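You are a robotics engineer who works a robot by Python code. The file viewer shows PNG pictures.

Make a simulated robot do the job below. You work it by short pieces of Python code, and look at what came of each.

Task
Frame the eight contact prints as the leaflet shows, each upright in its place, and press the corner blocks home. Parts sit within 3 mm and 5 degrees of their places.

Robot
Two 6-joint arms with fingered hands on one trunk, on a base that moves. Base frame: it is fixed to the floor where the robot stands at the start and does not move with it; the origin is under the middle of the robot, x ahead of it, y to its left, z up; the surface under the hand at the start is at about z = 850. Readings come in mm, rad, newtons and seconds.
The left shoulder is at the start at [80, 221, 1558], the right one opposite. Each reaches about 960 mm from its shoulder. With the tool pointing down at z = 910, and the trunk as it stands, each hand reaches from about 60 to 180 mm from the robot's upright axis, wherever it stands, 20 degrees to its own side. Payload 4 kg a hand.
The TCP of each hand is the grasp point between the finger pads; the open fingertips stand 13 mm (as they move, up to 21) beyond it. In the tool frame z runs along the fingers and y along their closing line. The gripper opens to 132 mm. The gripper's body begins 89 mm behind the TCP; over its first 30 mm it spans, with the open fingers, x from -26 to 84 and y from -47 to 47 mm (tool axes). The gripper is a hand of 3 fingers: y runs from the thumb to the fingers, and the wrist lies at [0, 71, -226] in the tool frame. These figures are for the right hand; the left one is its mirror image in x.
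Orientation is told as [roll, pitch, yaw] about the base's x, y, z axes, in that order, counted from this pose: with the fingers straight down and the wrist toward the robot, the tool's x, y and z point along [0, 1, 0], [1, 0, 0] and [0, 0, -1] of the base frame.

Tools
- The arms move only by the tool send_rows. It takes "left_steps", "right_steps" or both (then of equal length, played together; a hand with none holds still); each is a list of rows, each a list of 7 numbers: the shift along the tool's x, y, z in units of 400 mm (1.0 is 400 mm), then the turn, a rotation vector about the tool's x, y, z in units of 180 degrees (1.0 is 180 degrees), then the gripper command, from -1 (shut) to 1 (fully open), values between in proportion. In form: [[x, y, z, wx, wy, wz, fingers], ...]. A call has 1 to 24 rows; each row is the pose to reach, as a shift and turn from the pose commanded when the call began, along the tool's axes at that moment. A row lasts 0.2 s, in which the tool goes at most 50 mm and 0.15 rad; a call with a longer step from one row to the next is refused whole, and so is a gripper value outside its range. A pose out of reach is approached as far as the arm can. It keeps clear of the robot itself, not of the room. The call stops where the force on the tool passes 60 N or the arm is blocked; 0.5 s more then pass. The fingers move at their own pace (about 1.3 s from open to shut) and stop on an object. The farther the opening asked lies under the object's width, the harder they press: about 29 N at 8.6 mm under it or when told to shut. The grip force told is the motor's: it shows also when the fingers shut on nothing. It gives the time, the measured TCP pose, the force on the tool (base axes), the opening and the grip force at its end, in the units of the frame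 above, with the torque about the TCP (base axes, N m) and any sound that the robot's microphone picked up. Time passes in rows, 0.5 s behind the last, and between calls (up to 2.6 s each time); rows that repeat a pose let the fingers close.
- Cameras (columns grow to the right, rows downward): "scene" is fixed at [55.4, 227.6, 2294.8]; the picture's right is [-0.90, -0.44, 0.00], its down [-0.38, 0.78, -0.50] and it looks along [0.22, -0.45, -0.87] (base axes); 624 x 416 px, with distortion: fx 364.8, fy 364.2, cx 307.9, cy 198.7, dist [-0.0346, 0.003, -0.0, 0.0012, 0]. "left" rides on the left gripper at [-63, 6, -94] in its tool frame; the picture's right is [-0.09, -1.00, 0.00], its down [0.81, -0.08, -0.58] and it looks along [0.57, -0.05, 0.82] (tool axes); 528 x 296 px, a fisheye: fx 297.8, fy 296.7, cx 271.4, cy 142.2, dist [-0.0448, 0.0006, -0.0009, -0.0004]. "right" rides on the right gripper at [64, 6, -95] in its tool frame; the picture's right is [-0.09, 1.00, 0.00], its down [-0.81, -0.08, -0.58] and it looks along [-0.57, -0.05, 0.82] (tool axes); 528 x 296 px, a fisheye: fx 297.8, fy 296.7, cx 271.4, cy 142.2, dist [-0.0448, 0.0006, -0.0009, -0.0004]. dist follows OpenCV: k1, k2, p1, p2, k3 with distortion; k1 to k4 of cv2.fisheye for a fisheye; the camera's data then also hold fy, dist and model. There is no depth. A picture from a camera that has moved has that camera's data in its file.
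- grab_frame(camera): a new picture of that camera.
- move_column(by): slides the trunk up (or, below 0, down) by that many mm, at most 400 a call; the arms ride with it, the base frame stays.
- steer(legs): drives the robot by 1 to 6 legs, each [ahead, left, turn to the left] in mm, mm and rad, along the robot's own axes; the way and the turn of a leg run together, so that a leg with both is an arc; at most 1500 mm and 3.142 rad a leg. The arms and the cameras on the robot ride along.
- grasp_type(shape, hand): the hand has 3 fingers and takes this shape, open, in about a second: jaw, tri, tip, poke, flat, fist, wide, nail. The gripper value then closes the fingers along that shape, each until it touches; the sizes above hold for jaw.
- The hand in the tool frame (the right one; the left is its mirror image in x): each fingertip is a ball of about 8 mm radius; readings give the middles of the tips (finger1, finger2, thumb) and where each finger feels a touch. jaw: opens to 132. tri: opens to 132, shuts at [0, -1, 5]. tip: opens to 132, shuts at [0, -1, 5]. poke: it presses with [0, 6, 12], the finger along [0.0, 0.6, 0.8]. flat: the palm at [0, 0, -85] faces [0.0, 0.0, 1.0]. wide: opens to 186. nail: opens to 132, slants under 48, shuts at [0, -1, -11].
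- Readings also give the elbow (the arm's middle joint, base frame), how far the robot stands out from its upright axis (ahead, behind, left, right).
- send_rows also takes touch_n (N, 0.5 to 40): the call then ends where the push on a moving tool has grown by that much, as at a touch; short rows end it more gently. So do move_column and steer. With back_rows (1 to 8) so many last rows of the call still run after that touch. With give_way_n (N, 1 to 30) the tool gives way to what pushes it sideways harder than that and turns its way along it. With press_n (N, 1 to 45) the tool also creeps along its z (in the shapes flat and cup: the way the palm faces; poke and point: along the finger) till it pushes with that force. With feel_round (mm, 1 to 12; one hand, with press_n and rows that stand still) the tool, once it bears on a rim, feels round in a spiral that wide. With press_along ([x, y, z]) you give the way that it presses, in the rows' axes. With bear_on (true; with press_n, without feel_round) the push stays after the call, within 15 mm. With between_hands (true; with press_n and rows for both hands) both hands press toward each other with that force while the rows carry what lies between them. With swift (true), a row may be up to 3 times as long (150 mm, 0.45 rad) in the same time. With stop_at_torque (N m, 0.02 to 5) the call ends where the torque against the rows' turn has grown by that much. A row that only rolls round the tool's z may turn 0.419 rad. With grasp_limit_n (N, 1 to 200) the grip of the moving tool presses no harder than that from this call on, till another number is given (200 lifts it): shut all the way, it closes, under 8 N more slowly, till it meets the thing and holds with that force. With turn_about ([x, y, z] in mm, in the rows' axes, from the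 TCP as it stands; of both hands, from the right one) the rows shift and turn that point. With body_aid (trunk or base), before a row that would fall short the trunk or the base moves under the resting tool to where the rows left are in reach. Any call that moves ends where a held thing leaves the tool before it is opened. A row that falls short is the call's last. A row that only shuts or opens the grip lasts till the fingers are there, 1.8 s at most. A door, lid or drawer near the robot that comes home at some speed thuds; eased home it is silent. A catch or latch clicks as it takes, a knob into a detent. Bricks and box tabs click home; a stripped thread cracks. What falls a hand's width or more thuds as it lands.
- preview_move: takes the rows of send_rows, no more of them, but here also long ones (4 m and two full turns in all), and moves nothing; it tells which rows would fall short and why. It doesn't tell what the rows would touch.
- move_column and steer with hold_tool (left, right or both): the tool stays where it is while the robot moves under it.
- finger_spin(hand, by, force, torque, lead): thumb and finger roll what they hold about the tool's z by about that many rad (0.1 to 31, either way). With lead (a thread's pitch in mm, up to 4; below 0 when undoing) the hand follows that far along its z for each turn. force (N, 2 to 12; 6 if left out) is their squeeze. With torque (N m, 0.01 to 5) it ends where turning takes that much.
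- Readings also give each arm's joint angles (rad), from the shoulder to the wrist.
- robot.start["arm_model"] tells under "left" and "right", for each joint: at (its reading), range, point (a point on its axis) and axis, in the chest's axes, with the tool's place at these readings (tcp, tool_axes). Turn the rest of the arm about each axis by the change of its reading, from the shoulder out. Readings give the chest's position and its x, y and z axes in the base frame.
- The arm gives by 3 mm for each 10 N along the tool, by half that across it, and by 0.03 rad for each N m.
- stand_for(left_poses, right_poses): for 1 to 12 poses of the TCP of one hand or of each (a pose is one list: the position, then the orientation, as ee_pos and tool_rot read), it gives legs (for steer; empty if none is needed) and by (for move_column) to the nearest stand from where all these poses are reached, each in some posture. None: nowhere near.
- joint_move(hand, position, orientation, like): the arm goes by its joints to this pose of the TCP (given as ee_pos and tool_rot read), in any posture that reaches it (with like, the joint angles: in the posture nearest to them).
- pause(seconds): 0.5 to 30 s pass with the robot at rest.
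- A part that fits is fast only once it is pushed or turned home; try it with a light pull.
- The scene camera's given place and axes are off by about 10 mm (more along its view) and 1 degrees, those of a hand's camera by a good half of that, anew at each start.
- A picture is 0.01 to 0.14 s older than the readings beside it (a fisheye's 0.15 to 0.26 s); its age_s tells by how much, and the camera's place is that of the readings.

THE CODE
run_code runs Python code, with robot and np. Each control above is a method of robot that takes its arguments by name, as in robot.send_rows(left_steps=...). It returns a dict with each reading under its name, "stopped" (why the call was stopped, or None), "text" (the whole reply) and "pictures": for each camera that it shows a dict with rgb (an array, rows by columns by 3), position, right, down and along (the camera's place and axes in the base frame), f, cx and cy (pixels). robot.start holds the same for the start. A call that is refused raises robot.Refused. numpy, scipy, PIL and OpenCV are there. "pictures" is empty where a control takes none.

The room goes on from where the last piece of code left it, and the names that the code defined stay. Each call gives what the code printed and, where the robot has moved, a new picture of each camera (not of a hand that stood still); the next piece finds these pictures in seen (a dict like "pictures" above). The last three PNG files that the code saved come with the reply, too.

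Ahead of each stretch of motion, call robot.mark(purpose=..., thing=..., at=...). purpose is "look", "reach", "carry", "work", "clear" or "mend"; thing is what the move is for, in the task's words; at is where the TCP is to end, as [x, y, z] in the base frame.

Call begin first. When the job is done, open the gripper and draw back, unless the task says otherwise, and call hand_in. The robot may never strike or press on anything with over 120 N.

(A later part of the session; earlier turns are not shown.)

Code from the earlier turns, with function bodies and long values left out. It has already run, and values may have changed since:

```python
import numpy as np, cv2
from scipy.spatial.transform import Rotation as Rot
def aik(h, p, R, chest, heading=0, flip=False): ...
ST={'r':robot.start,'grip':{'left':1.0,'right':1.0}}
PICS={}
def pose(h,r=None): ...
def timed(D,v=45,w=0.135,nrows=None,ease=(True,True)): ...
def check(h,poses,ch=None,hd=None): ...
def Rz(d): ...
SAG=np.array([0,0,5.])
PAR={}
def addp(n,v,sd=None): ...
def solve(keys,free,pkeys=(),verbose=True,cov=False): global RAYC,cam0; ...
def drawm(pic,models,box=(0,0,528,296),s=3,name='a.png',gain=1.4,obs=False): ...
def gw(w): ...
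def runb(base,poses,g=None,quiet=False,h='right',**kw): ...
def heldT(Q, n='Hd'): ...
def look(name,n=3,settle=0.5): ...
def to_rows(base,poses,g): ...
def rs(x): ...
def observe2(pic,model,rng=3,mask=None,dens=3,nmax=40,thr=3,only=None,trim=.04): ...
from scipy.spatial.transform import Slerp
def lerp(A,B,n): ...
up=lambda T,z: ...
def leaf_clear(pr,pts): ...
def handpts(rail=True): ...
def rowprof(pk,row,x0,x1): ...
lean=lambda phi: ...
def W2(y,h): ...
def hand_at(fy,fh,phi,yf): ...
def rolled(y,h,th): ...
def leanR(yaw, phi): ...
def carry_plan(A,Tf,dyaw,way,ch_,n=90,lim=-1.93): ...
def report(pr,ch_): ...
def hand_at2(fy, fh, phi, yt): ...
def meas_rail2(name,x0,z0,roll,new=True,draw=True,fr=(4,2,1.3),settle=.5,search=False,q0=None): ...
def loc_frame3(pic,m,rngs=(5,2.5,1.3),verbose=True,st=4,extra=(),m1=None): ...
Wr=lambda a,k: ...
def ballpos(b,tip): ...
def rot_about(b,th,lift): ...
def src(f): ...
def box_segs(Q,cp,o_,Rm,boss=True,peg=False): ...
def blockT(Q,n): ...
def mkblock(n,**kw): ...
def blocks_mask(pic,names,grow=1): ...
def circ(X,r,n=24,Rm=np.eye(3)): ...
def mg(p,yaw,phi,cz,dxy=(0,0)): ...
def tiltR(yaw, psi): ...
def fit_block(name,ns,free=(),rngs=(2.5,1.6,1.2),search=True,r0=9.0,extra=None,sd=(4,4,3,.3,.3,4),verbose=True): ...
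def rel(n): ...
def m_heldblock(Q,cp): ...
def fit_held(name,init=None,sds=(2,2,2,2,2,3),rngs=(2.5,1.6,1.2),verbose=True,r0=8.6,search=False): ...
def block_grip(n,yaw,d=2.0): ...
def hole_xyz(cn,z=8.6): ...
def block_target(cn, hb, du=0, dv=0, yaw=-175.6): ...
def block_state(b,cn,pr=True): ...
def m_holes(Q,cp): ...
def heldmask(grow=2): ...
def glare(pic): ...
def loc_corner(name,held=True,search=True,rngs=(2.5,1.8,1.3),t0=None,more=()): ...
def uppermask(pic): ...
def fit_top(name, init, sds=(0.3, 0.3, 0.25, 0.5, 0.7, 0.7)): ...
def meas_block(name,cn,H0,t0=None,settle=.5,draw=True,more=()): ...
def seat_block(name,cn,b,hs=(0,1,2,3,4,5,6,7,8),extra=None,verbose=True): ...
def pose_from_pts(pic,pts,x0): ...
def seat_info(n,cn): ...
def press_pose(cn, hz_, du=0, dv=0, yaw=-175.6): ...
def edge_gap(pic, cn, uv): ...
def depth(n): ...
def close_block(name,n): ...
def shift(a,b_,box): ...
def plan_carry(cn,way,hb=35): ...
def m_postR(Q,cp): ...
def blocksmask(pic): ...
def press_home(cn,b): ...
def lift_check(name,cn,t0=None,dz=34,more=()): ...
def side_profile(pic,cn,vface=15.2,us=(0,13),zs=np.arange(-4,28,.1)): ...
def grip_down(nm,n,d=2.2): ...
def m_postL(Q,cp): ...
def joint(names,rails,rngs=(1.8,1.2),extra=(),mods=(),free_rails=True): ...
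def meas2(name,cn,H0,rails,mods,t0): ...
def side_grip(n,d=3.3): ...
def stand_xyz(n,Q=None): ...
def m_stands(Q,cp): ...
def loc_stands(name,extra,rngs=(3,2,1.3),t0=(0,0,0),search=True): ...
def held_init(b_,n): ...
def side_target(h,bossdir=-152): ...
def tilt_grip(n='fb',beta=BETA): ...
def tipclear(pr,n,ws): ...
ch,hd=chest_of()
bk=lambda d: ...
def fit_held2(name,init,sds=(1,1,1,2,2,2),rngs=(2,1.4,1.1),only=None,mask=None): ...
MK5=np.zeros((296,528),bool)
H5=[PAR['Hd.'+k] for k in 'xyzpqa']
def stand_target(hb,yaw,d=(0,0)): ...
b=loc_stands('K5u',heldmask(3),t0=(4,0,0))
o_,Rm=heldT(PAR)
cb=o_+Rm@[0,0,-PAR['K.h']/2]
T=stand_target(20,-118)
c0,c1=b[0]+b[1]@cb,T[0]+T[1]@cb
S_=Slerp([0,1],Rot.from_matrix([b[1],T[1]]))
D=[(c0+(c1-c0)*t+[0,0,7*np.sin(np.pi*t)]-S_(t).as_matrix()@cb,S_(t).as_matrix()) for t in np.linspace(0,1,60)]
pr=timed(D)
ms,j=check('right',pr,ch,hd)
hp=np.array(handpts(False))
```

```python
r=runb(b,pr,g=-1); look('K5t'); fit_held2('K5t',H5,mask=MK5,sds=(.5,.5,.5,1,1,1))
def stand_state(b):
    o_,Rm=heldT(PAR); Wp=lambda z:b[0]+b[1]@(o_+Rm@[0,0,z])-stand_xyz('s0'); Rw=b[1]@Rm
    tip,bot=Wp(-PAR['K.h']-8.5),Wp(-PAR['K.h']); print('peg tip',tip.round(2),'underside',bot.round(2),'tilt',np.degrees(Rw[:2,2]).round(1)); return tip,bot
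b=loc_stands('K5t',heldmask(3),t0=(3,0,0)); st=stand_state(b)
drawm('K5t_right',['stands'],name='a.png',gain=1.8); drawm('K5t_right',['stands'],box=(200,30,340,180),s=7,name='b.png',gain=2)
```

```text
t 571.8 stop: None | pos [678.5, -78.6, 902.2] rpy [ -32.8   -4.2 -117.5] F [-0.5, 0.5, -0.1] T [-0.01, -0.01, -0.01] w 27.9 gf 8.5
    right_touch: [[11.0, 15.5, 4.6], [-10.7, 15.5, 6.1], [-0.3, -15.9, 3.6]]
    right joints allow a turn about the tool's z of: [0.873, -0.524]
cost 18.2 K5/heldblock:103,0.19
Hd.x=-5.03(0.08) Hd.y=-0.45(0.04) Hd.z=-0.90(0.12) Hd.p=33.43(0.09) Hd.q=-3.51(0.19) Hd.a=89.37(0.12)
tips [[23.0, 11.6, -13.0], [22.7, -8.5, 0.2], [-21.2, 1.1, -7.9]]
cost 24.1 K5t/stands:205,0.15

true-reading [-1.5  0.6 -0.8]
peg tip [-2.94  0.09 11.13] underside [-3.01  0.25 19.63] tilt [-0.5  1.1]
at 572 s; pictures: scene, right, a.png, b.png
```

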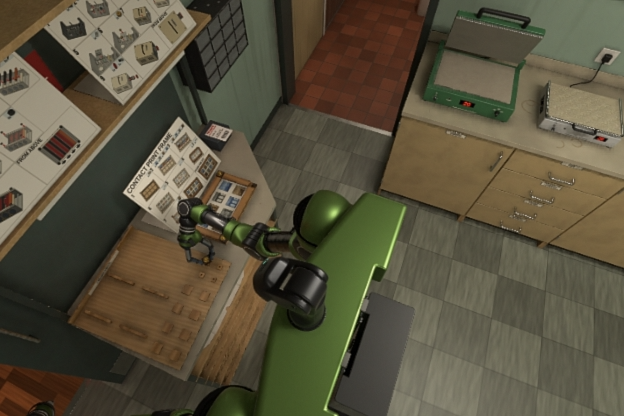

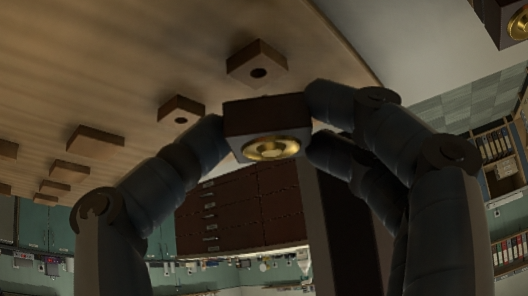

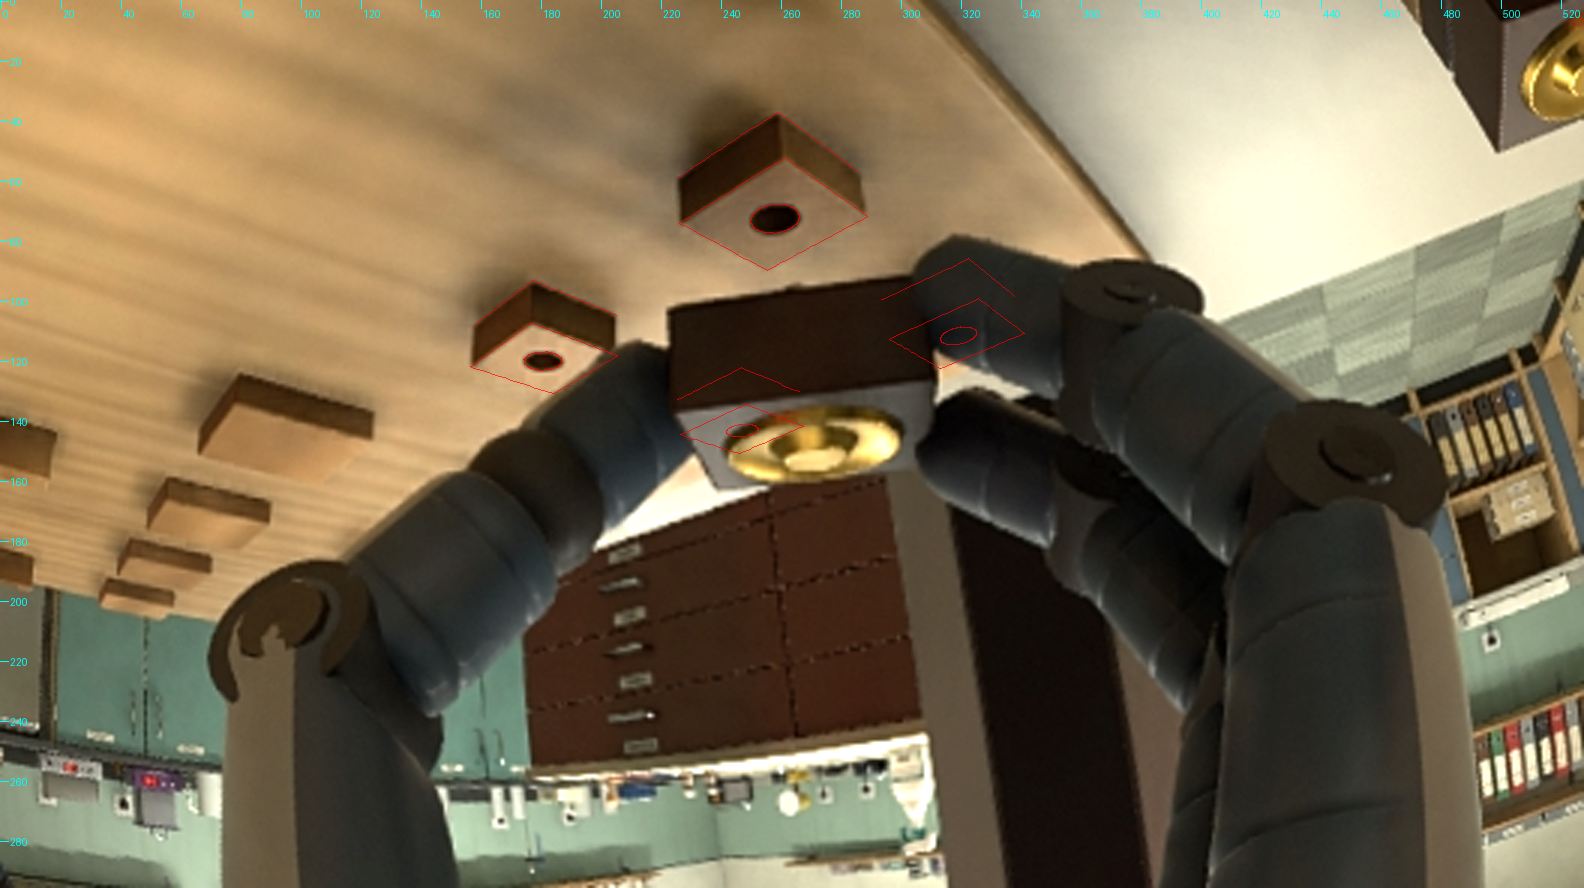

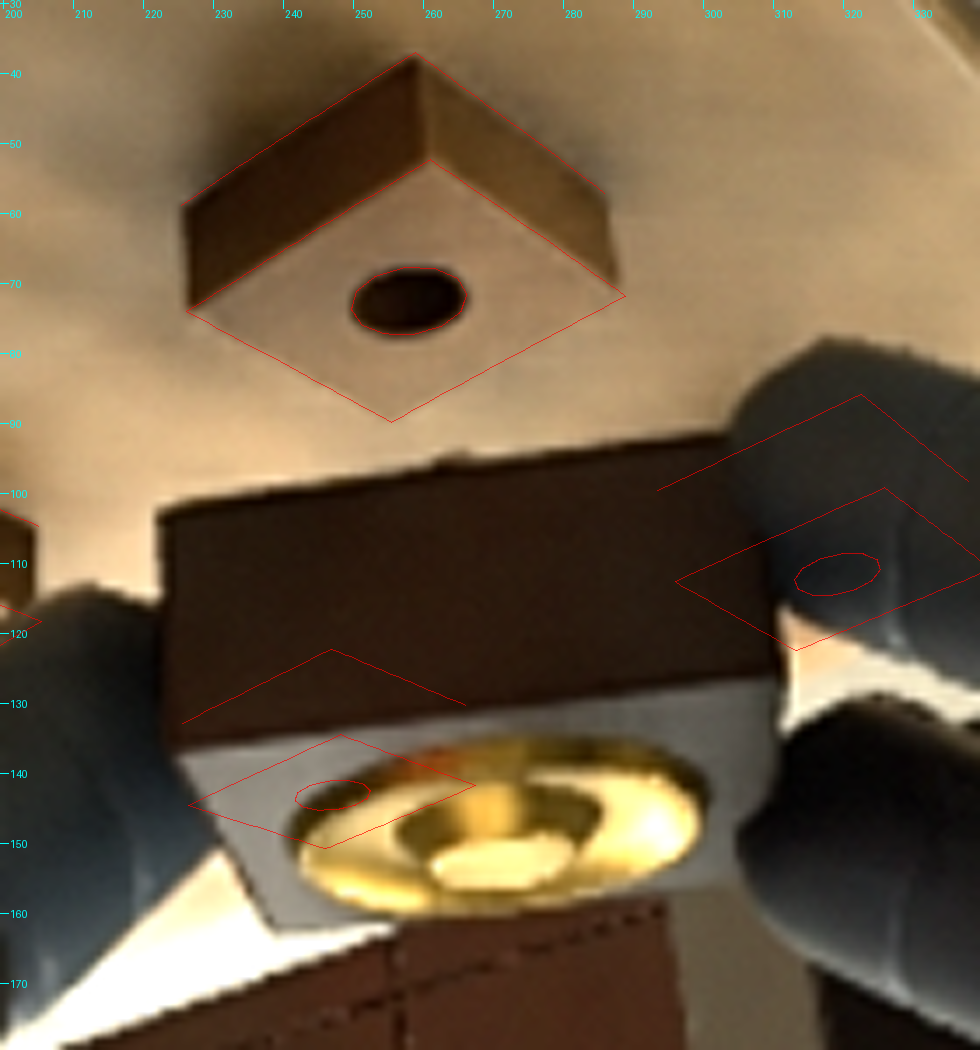

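```python
H5=[-5.2,-.4,-.7,33.1,-3.9,89.4]
p_=b[0]-np.array([st[0][0],st[0][1],0])*.9
r=runb(b,[((b[0]+p_)/2-[0,0,3],b[1])]+[(p_-[0,0,z],b[1]) for z in(6,8.2,8.8)],g=-1)
look('K5l'); fit_held2('K5l',H5,mask=MK5,sds=(.4,.4,.4,.7,.7,.7)); b=loc_stands('K5l',heldmask(3),t0=(-1.5,.6,-.8)); st=stand_state(b); print(ST['r']['right_contact_force'])
drawm('K5l_right',['stands'],box=(200,30,340,180),s=7,name='b.png',gain=2)
```

```text
t 573.5 stop: None | pos [681.5, -79.2, 891.2] rpy [ -32.5   -3.9 -117.5] F [0.4, 0.0, 0.0] T [0.0, -0.01, -0.03] w 27.9 gf 9.0
    right_touch: [[11.1, 14.7, 4.9], [-11.4, 15.8, 6.4], [0.6, -15.8, 3.7]]
    right joints allow a turn about the tool's z of: [0.873, -0.349]
cost 24.8 K5/heldblock:104,0.26
Hd.x=-5.36(0.09) Hd.y=-0.09(0.05) Hd.z=-0.39(0.13) Hd.p=33.32(0.09) Hd.q=-2.69(0.24) Hd.a=88.78(0.17)
tips [[22.7, 11.8, -12.9], [22.2, -8.3, 0.3], [-21.6, 2.0, -7.6]]
cost 7.5 K5l/stands:63,0.13

true-reading [-0.9  0.7  0.2]
peg tip [-0.2  -0.52  1.08] underside [-0.22 -0.35  9.57] tilt [-0.1  1.2]
[0.2, -0.5, -1.0]
at 574 s; pictures: scene, right, b.png
```

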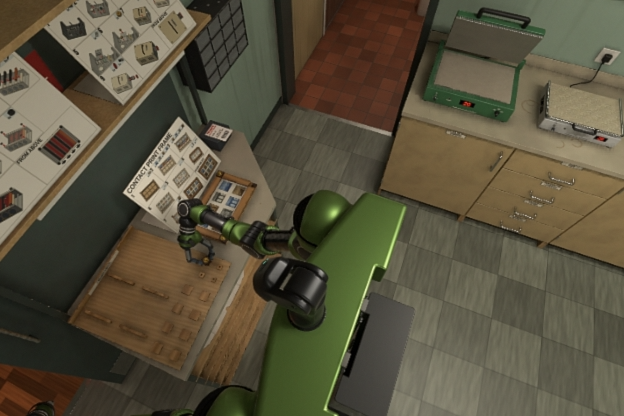

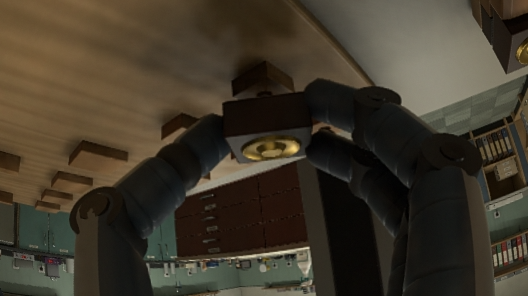

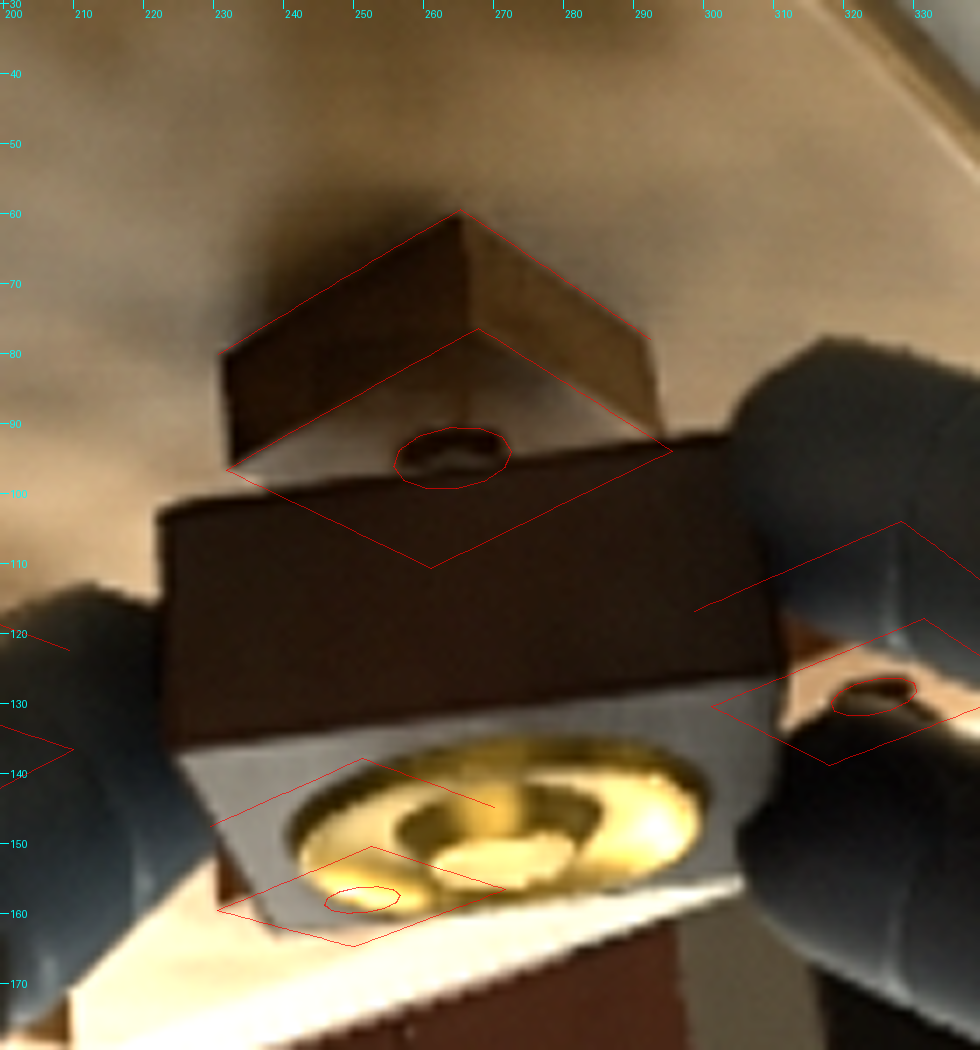

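```python
p_=b[0]+[.15,.4,0]
r=runb(b,[(p_-[0,0,z],b[1]) for z in(1.5,3.5,5.5,7.3,8.6)],g=-1,touch_n=3)
look('K5m'); fit_held2('K5m',H5,mask=MK5,sds=(.4,.4,.4,.7,.7,.7)); b=loc_stands('K5m',heldmask(3),t0=(-1,.6,0)); st=stand_state(b); print(ST['r']['right_contact_force'])
drawm('K5m_right',['stands'],box=(200,30,340,180),s=7,name='b.png',gain=2)
```

```text
t 575.4 stop: stopped in row 5 (right hand): the force on the tool changed by as much as was asked; the commanded pose now lies on the row's line, as far along as the tool got | pos [680.8, -79.6, 888.2] rpy [ -32.5   -3.9 -117.5] F [-1.4, -0.3, 1.3] T [-0.01, 0.01, -0.02] w 27.9 gf 8.2
    right_touch: [[11.1, 14.8, 4.9], [-11.2, 16.1, 5.3], [-0.1, -15.0, 3.8]]
    right joints allow a turn about the tool's z of: [0.873, -0.349]
    stopped in row 5 (right hand): the force on the tool changed by as much as was asked; the commanded pose now lies on the row's line, as far along as the tool got
cost 22.9 K5/heldblock:106,0.26
Hd.x=-5.54(0.09) Hd.y=-0.06(0.04) Hd.z=-0.51(0.13) Hd.p=32.05(0.09) Hd.q=-2.87(0.23) Hd.a=89.02(0.15)
tips [[22.6, 12.2, -12.8], [22.2, -8.1, -0.1], [-21.6, 2.1, -7.7]]
cost 2.3 K5m/stands:46,0.10

true-reading [-1.5  2.1 -0.6]
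peg tip [-2.16  0.83 -2.51] underside [-2.02  0.91  5.99] tilt [0.9 0.5]
[-0.9, -0.7, 0.9]
at 576 s; pictures: scene, b.png
```

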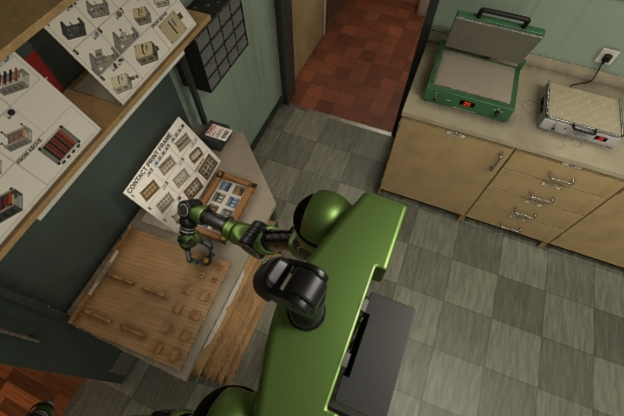

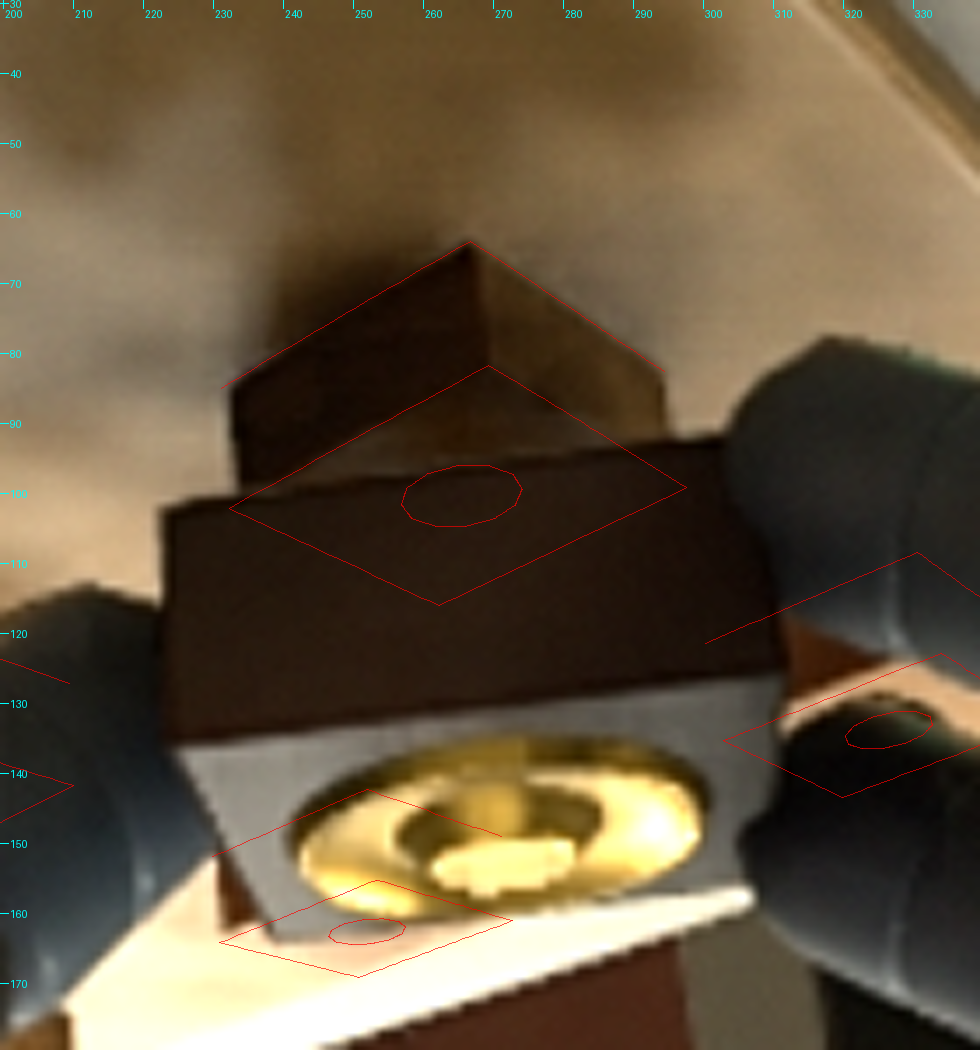

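```python
p_=b[0]+[-1.0,.1,0]
r=runb(b,[(p_-[0,0,z],b[1]) for z in(0,1.2,2.4,3.6,4.8,5.4)],g=-1,touch_n=3.5)
look('K5n'); fit_held2('K5n',H5,mask=MK5,sds=(.4,.4,.4,.7,.7,.7)); b=loc_stands('K5n',heldmask(3),t0=(-.5,.6,0)); st=stand_state(b); print(ST['r']['right_contact_force'])
drawm('K5n_right',['stands'],box=(200,30,340,180),s=7,name='b.png',gain=2)
```

```text
t 577.4 stop: None | pos [680.4, -78.6, 883.4] rpy [ -32.5   -3.9 -117.5] F [-0.4, 0.5, 0.3] T [0.02, -0.01, -0.01] w 27.7 gf 9.0
    right_touch: [[11.4, 14.6, 5.9], [-11.4, 15.4, 5.4], [0.1, -16.0, 4.3]]
    right joints allow a turn about the tool's z of: [0.873, -0.349]
cost 29.4 K5/heldblock:91,0.27
Hd.x=-5.41(0.11) Hd.y=-0.58(0.05) Hd.z=-0.45(0.16) Hd.p=32.02(0.10) Hd.q=-2.02(0.21) Hd.a=89.24(0.14)
tips [[23.0, 12.1, -13.0], [22.7, -8.3, -0.2], [-21.2, 2.2, -7.3]]
cost 11.5 K5n/stands:71,0.15

true-reading [-0.4  1.1  0.4]
peg tip [-1.27  1.06 -6.52] underside [-1.06  1.27  1.98] tilt [1.4 1.4]
[0.3, -0.3, 0.2]
at 578 s; pictures: scene, right, b.png
```

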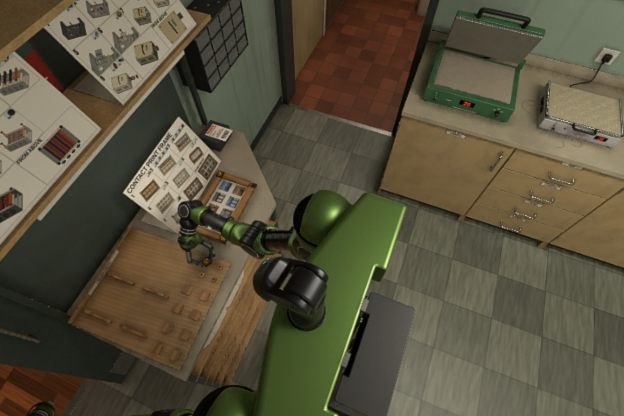

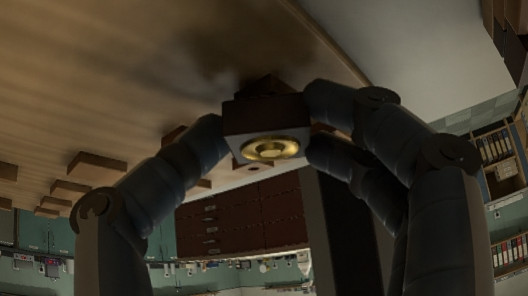

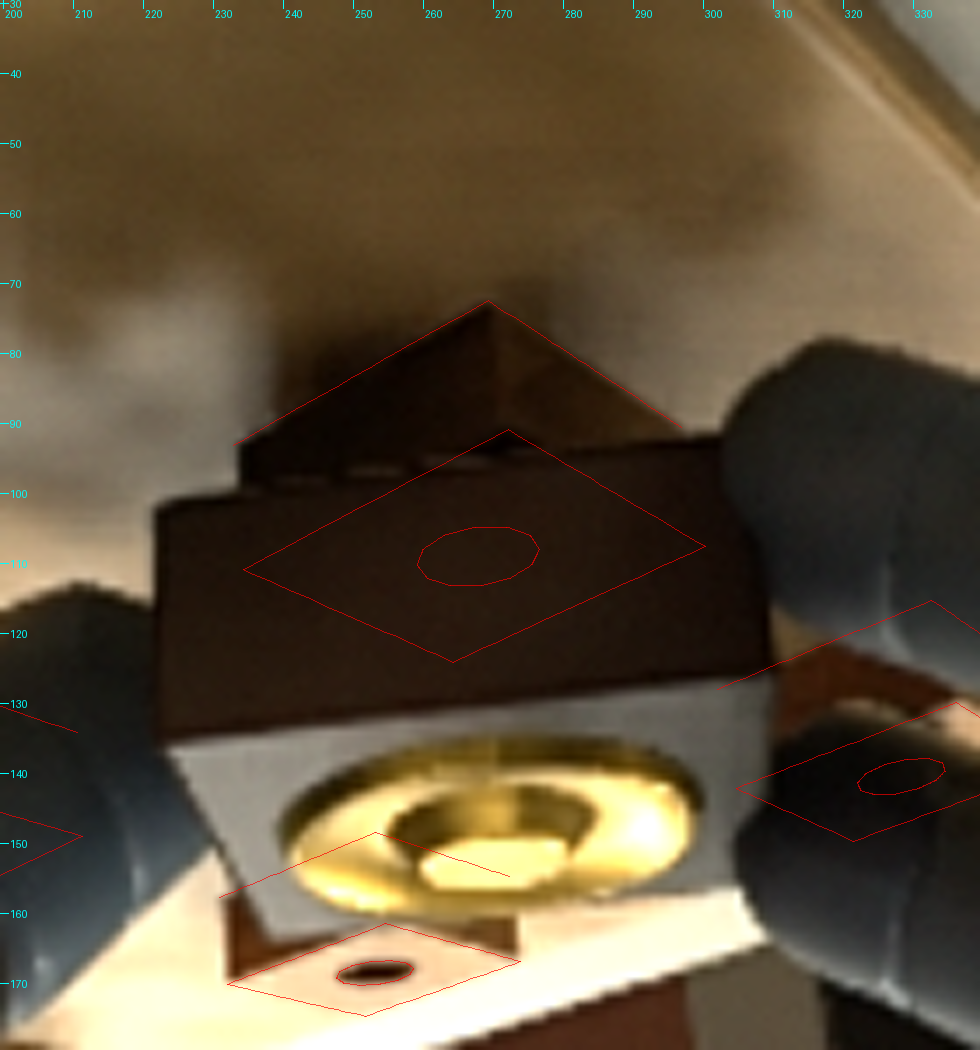

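```python
o_,Rm=heldT(PAR); Rw=b[1]@Rm; a=np.degrees(np.arctan2(Rw[1,0],Rw[0,0])); s=stand_xyz('s0')
for k,v,sd in zip('xyzpqa',(s[0]-.3,s[1]+.3,s[2]+PAR['K.h'],0,0,a),(2,2,1,.3,.3,3)): addp('b4.'+k,v,sd)
mkblock('b4',boss=False)
G=block_grip('b4',-117,2.2); G=(G[0]+G[1][:,1]*.8,G[1]); print(a,G[0]-b[0])
A1=up(b,1.5); pr=[b,b,A1]+timed([A1]+lerp(A1,G,30)); gg=[gw(35),gw(40)]+[gw(40)]*(len(pr)-2)
print(len(pr),check('right',pr,ch,hd)); tx=robot.preview_move(right_steps=to_rows(b,pr,gg))['text']; print(tx)
if tx.startswith('every row'):
    robot.mark(purpose="reach",thing="corner block",at=[float(x) for x in G[0].round(0)])
    r=runb(b,pr,g=gg,grasp_limit_n=8); look('K6d'); fit_block('K6d',['b4'],sd=(3,3,2,.3,.3,4)); rel('b4'); drawm('K6d_right',['b4'],box=(180,60,360,200),s=6,name='a.png',gain=2)
```

```text
-117.6891231367833 [-3.39  0.73  3.47]
10 (array([0.4 , 0.4 , 0.39, 0.39, 0.41, 0.44, 0.49, 0.54, 0.58, 0.6 ]), np.float64(0.16325837841046398))
every row is in reach
right fingertips at the last pose, as now bent (base frame): [[677.0, -102.0, 882.0], [656.0, -91.0, 882.0], [687.0, -58.0, 882.0]]
t 581.4 stop: None | pos [677.3, -78.6, 886.4] rpy [  -0.1   -1.8 -118. ] F [0.6, -0.4, 0.8] T [0.0, 0.02, -0.01] w 39.8 gf 0.1
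    right joints allow a turn about the tool's z of: [0.873, -1.047]
cost 25.2 K6d/b4:111,0.25
b4.x=676.36(0.06) b4.y=-74.98(0.04) b4.z=885.58(0.11) b4.p=0.62(0.13) b4.q=0.26(0.23) b4.a=-117.05(0.14)
block in tool [-1.  -1.6  2.1] thumb above top -2.3 fingers -2.2 mid off [1.7 0.9]
at 582 s; pictures: scene, right, a.png
```

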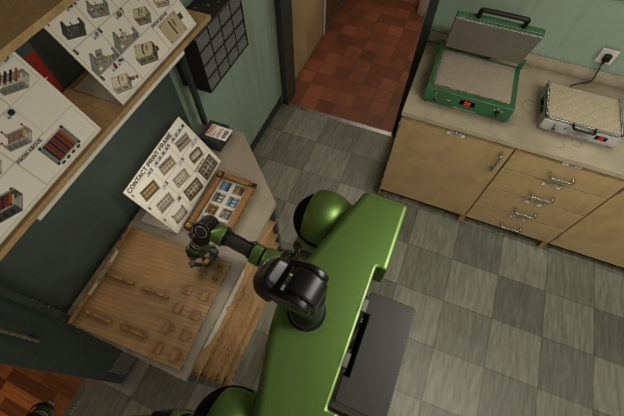

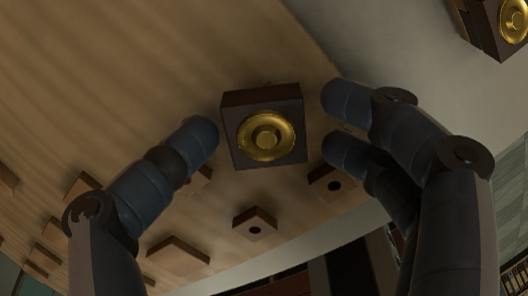

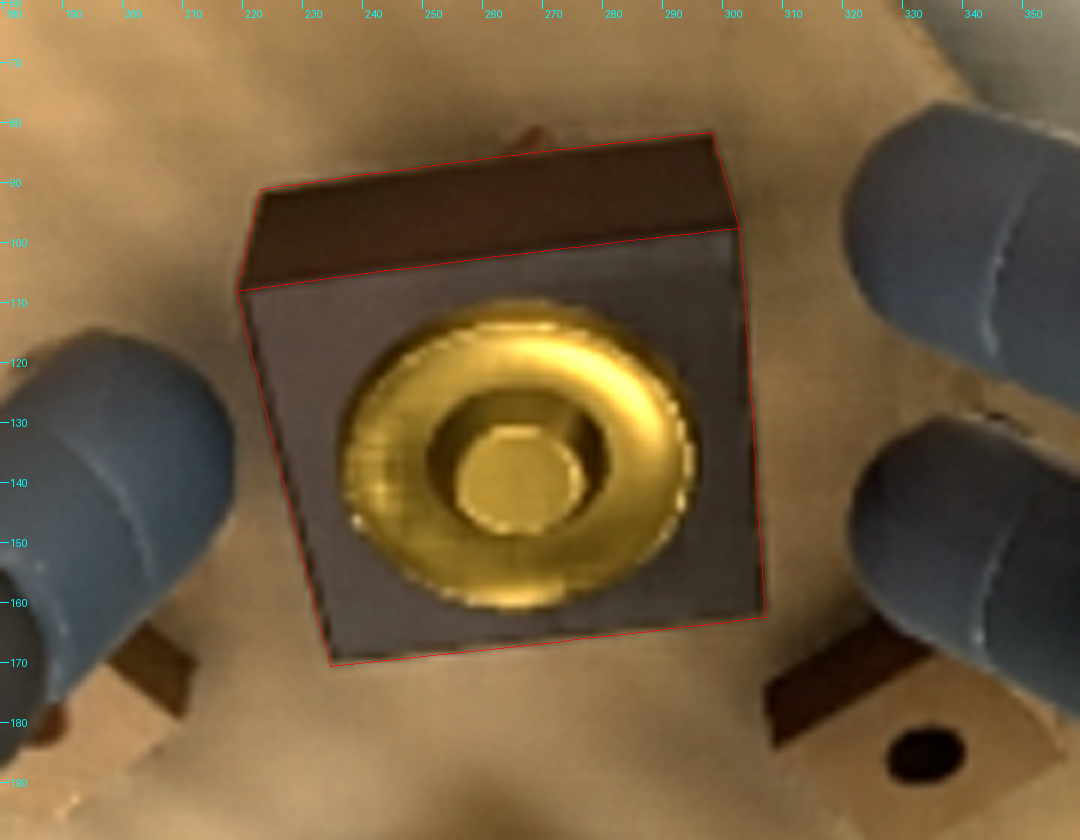

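```python
close_block('K6c','b4')
H0=[PAR['Hd.'+k] for k in 'xyzpqa']
off_=np.array([-2.,.8,.2]); A=pose('right')
A,pr,ok=plan_carry('nr',[(.12,A[0]+[0,-16,36],.06),(.45,np.array([676,-235,934.]),.5),(.8,np.array([684,-415,932.]),.9)])
```

```text
t 583.1 stop: None | pos [676.7, -76.6, 887.3] rpy [  -0.2   -1.8 -118. ] F [-0.5, 0.0, 0.0] T [0.04, 0.01, 0.02] w 27.9 gf 7.8
    right_touch: [[11.0, 15.8, 4.7], [-12.3, 16.5, 5.0], [-0.6, -15.3, 3.8]]
    right joints allow a turn about the tool's z of: [0.873, -1.047]
cost 5.4 K6/heldblock:47,0.14
Hd.x=-2.09(0.09) Hd.y=-1.39(1.00) Hd.z=1.88(0.18) Hd.p=-1.77(0.78) Hd.q=2.03(0.56) Hd.a=-181.35(0.47)
tips in block frame [[-13.7, 23.7, -1.6], [9.9, 23.5, -2.4], [-2.2, -19.8, -2.7]]
[0.7, 0.3, 0.2]
14 [0.59 0.58 0.57 0.53 0.55 0.57 0.6  0.63 0.66 0.65 0.65 0.66 0.67 0.68] 0.11 [1, 1, 1, 1, 2, 2, 2, 2, 2, 2, 2, 2, 2, 2] [890, 895, 900, 926, 930, 933, 933, 933, 933, 932, 932, 929, 926, 924] leaf [160 162 165 167 172 178 180 181 181 182 183 182 179 178 166 162]
every row is in reach
right fingertips at the last pose, as now bent (base frame): [[671.0, -501.0, 918.0], [668.0, -477.0, 917.0], [713.0, -486.0, 917.0]]
at 584 s; pictures: scene, right, a.png
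```

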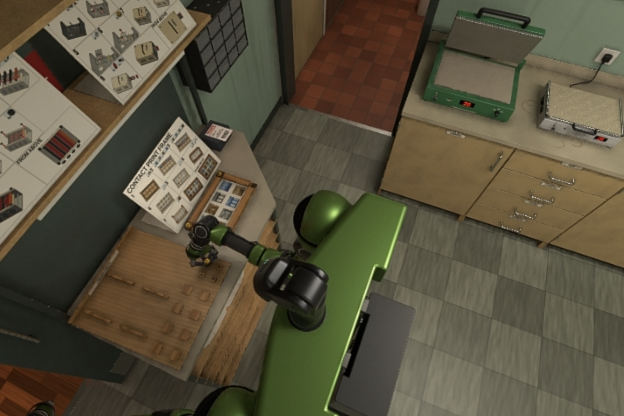

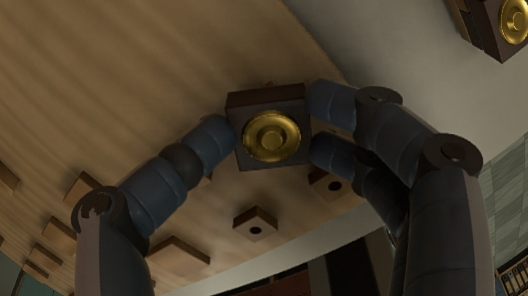

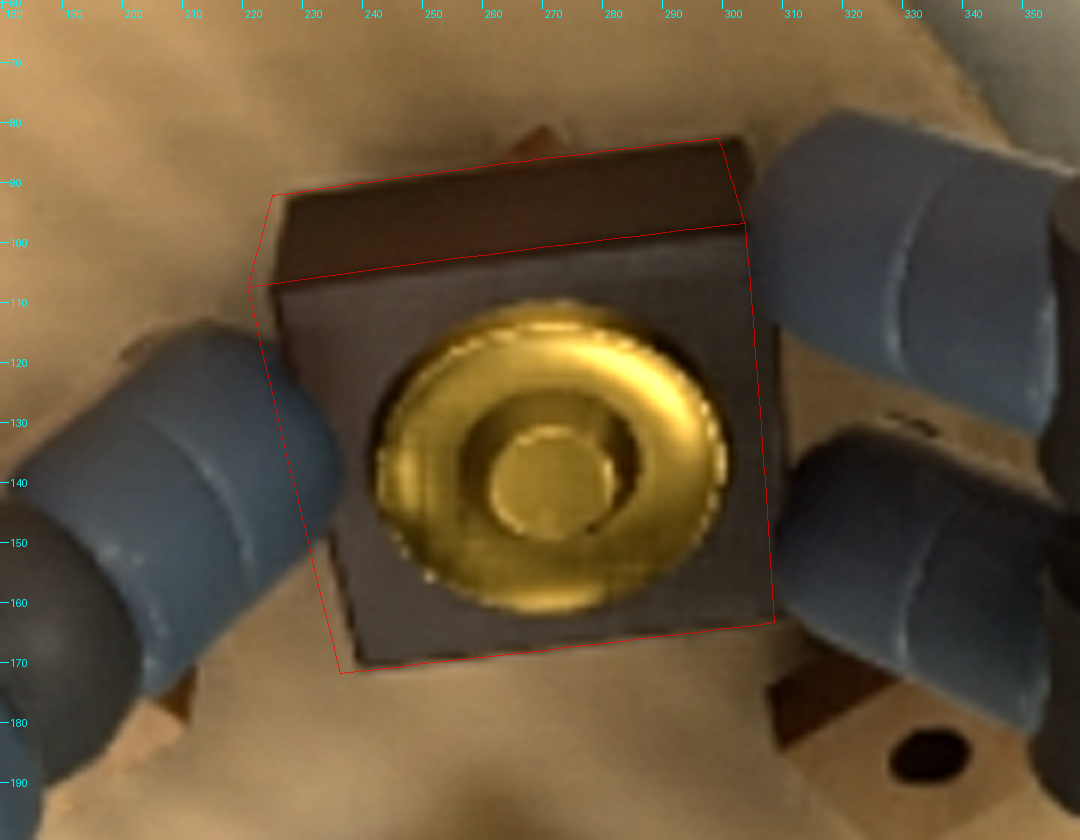

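```python
fit_held('K6c',[-1.8,0,1.9,-1.8,.3,-180.8],sds=(1,1,.7,1,1,1.5)); H0=[PAR['Hd.'+k] for k in 'xyzpqa']
A=pose('right'); A,pr,ok=plan_carry('nr',[(.12,A[0]+[0,-16,36],.06),(.45,np.array([676,-235,934.]),.5),(.8,np.array([684,-415,932.]),.9)],hb=36)
if ok:
    robot.mark(purpose="carry",thing="corner block",at=[float(x) for x in (block_target('nr',8)[0]-off_).round(0)])
    r=runb(A,pr,g=-1)
    look('K6h'); fit_held('K6h',H0,sds=(.5,.5,.5,.7,1,1)); b=loc_corner('K6h',more=('postR',)); st=block_state(b,'nr')
    drawm('K6h_right',['matF','post','holes'],name='a.png'); drawm('K6h_right',['postR','holes'],box=(205,35,325,125),s=12,name='b.png',gain=2)
```

```text
cost 10.0 K6/heldblock:93,0.14
Hd.x=-2.20(0.08) Hd.y=-0.06(0.05) Hd.z=1.47(0.14) Hd.p=-2.42(0.38) Hd.q=-0.23(0.14) Hd.a=-180.96(0.20)
tips in block frame [[-13.9, 22.3, -2.3], [9.7, 22.2, -2.3], [-2.1, -21.1, -3.4]]
14 [0.59 0.58 0.57 0.53 0.55 0.57 0.59 0.61 0.64 0.65 0.65 0.66 0.67 0.68] 0.11 [1, 1, 1, 1, 1, 1, 2, 2, 2, 2, 2, 2, 2, 2] [890, 895, 900, 926, 930, 933, 933, 933, 933, 932, 932, 929, 926, 925] leaf [160 162 165 167 172 178 180 180 181 182 182 181 178 176 164 160]
every row is in reach
right fingertips at the last pose, as now bent (base frame): [[672.0, -501.0, 918.0], [669.0, -477.0, 918.0], [714.0, -486.0, 917.0]]
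t 587.3 stop: None | pos [694.1, -489.2, 920.7] rpy [  -0.5   -2.  -176.2] F [0.6, -1.0, -0.2] T [-0.02, 0.02, 0.01] w 27.6 gf 8.0
    right_touch: [[11.7, 15.1, 5.0], [-11.5, 16.1, 5.0], [-0.1, -15.0, 3.6]]
    right joints allow a turn about the tool's z of: [0.524, -1.047]
cost 15.7 K6/heldblock:91,0.20
Hd.x=-2.29(0.08) Hd.y=-0.15(0.05) Hd.z=1.62(0.14) Hd.p=-2.59(0.36) Hd.q=-0.07(0.15) Hd.a=-180.87(0.20)
tips in block frame [[-14.1, 22.4, -2.1], [9.5, 22.3, -2.1], [-2.2, -21.0, -3.3]]
cost 43.4 K6h/matF:249,0.15 K6h/post:12,0.22 K6h/holes:9,0.51 K6h/postR:74,0.25

true-reading [-3.2  3.4  0.5]
peg tip [ 1.08 -0.14 25.17] underside [ 1.04 -0.2  32.97] yaw 0.3 tilt [-0.3 -0.4]
at 588 s; pictures: scene, right, a.png, b.png
```

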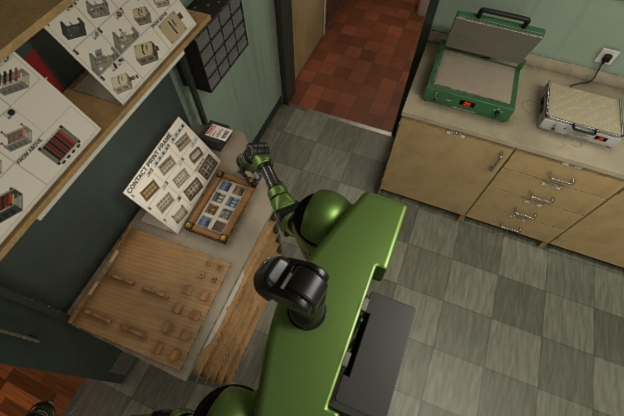

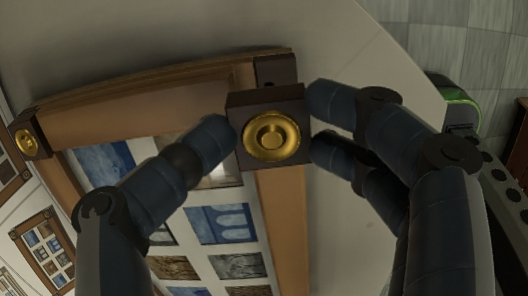

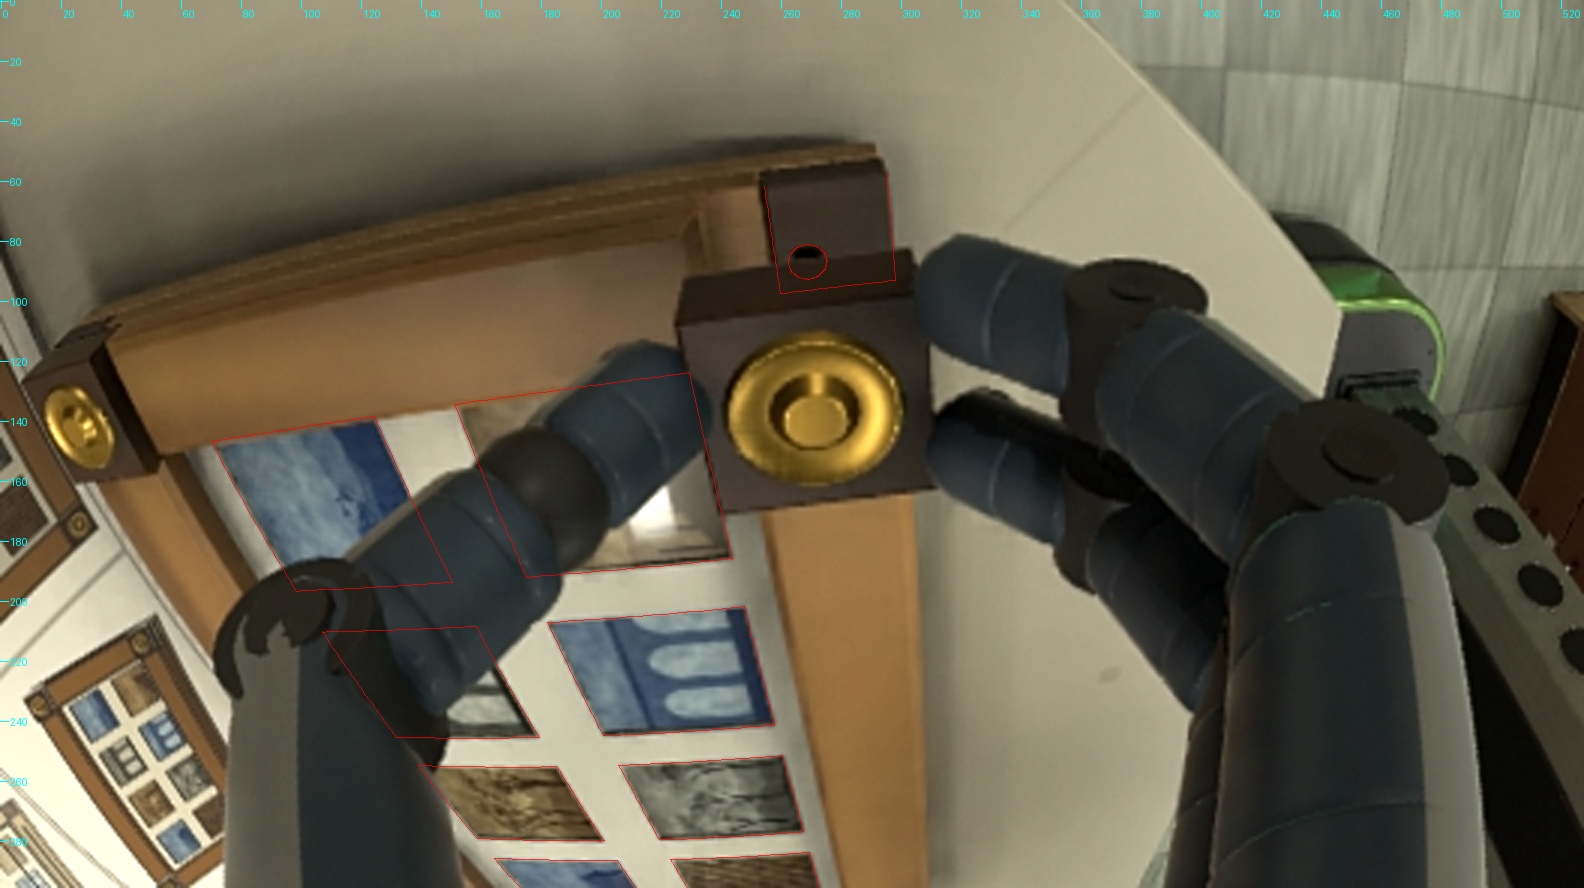

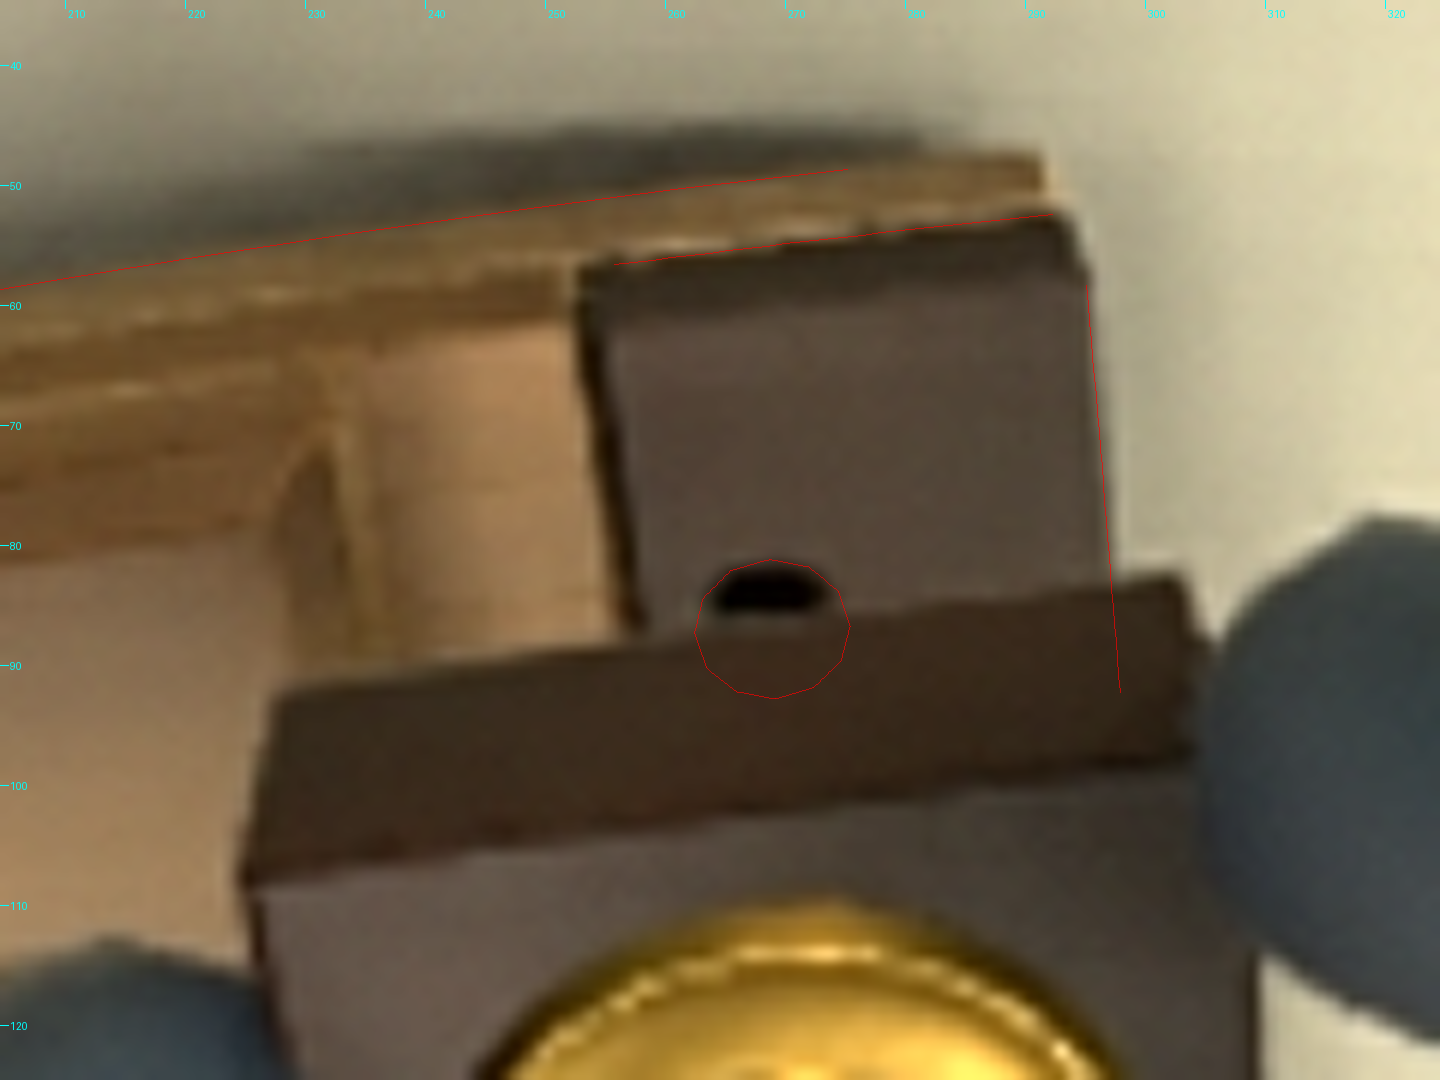

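```python
H0=[-2.25,-.15,1.6,-2.5,-.15,-180.9]
for k,v in zip('xyzpqa',H0): PAR['Hd.'+k]=v
T=block_target('nr',12.0,0,.5)
r=runb(b,[lerp(b,up(T,10),2)[0],up(T,10),up(T,4),up(T,1),T])
b,st=meas_block('K6l','nr',H0,t0=np.array([-3.2,3.,.5]),more=('postR',))
```

```text
t 589.2 stop: None | pos [691.8, -486.3, 901.3] rpy [  -0.3   -2.6 -176.7] F [0.5, -0.8, -0.2] T [-0.03, -0.02, 0.0] w 27.6 gf 7.7
    right_touch: [[11.7, 16.1, 4.9], [-11.7, 17.1, 4.8], [0.0, -15.1, 4.2]]
    right joints allow a turn about the tool's z of: [0.524, -0.873]
cost 6.4 K6/heldblock:57,0.19
Hd.x=-2.20(0.12) Hd.y=-0.01(0.06) Hd.z=1.50(0.19) Hd.p=-2.80(0.37) Hd.q=-0.27(0.22) Hd.a=-180.65(0.25)
cost 28.2 K6l/matF:159,0.15 K6l/post:4,0.56 K6l/postR:70,0.13

true-reading [-2.1  2.5  1.7]
peg tip [-1.91  1.15  4.67] underside [-1.89  1.15 12.47] yaw -0.4 tilt [0.1 0. ]
F [0.1, 0.4, 0.7] T [0.01, -0.01, -0.03]
at 590 s; pictures: scene, right, a.png
```

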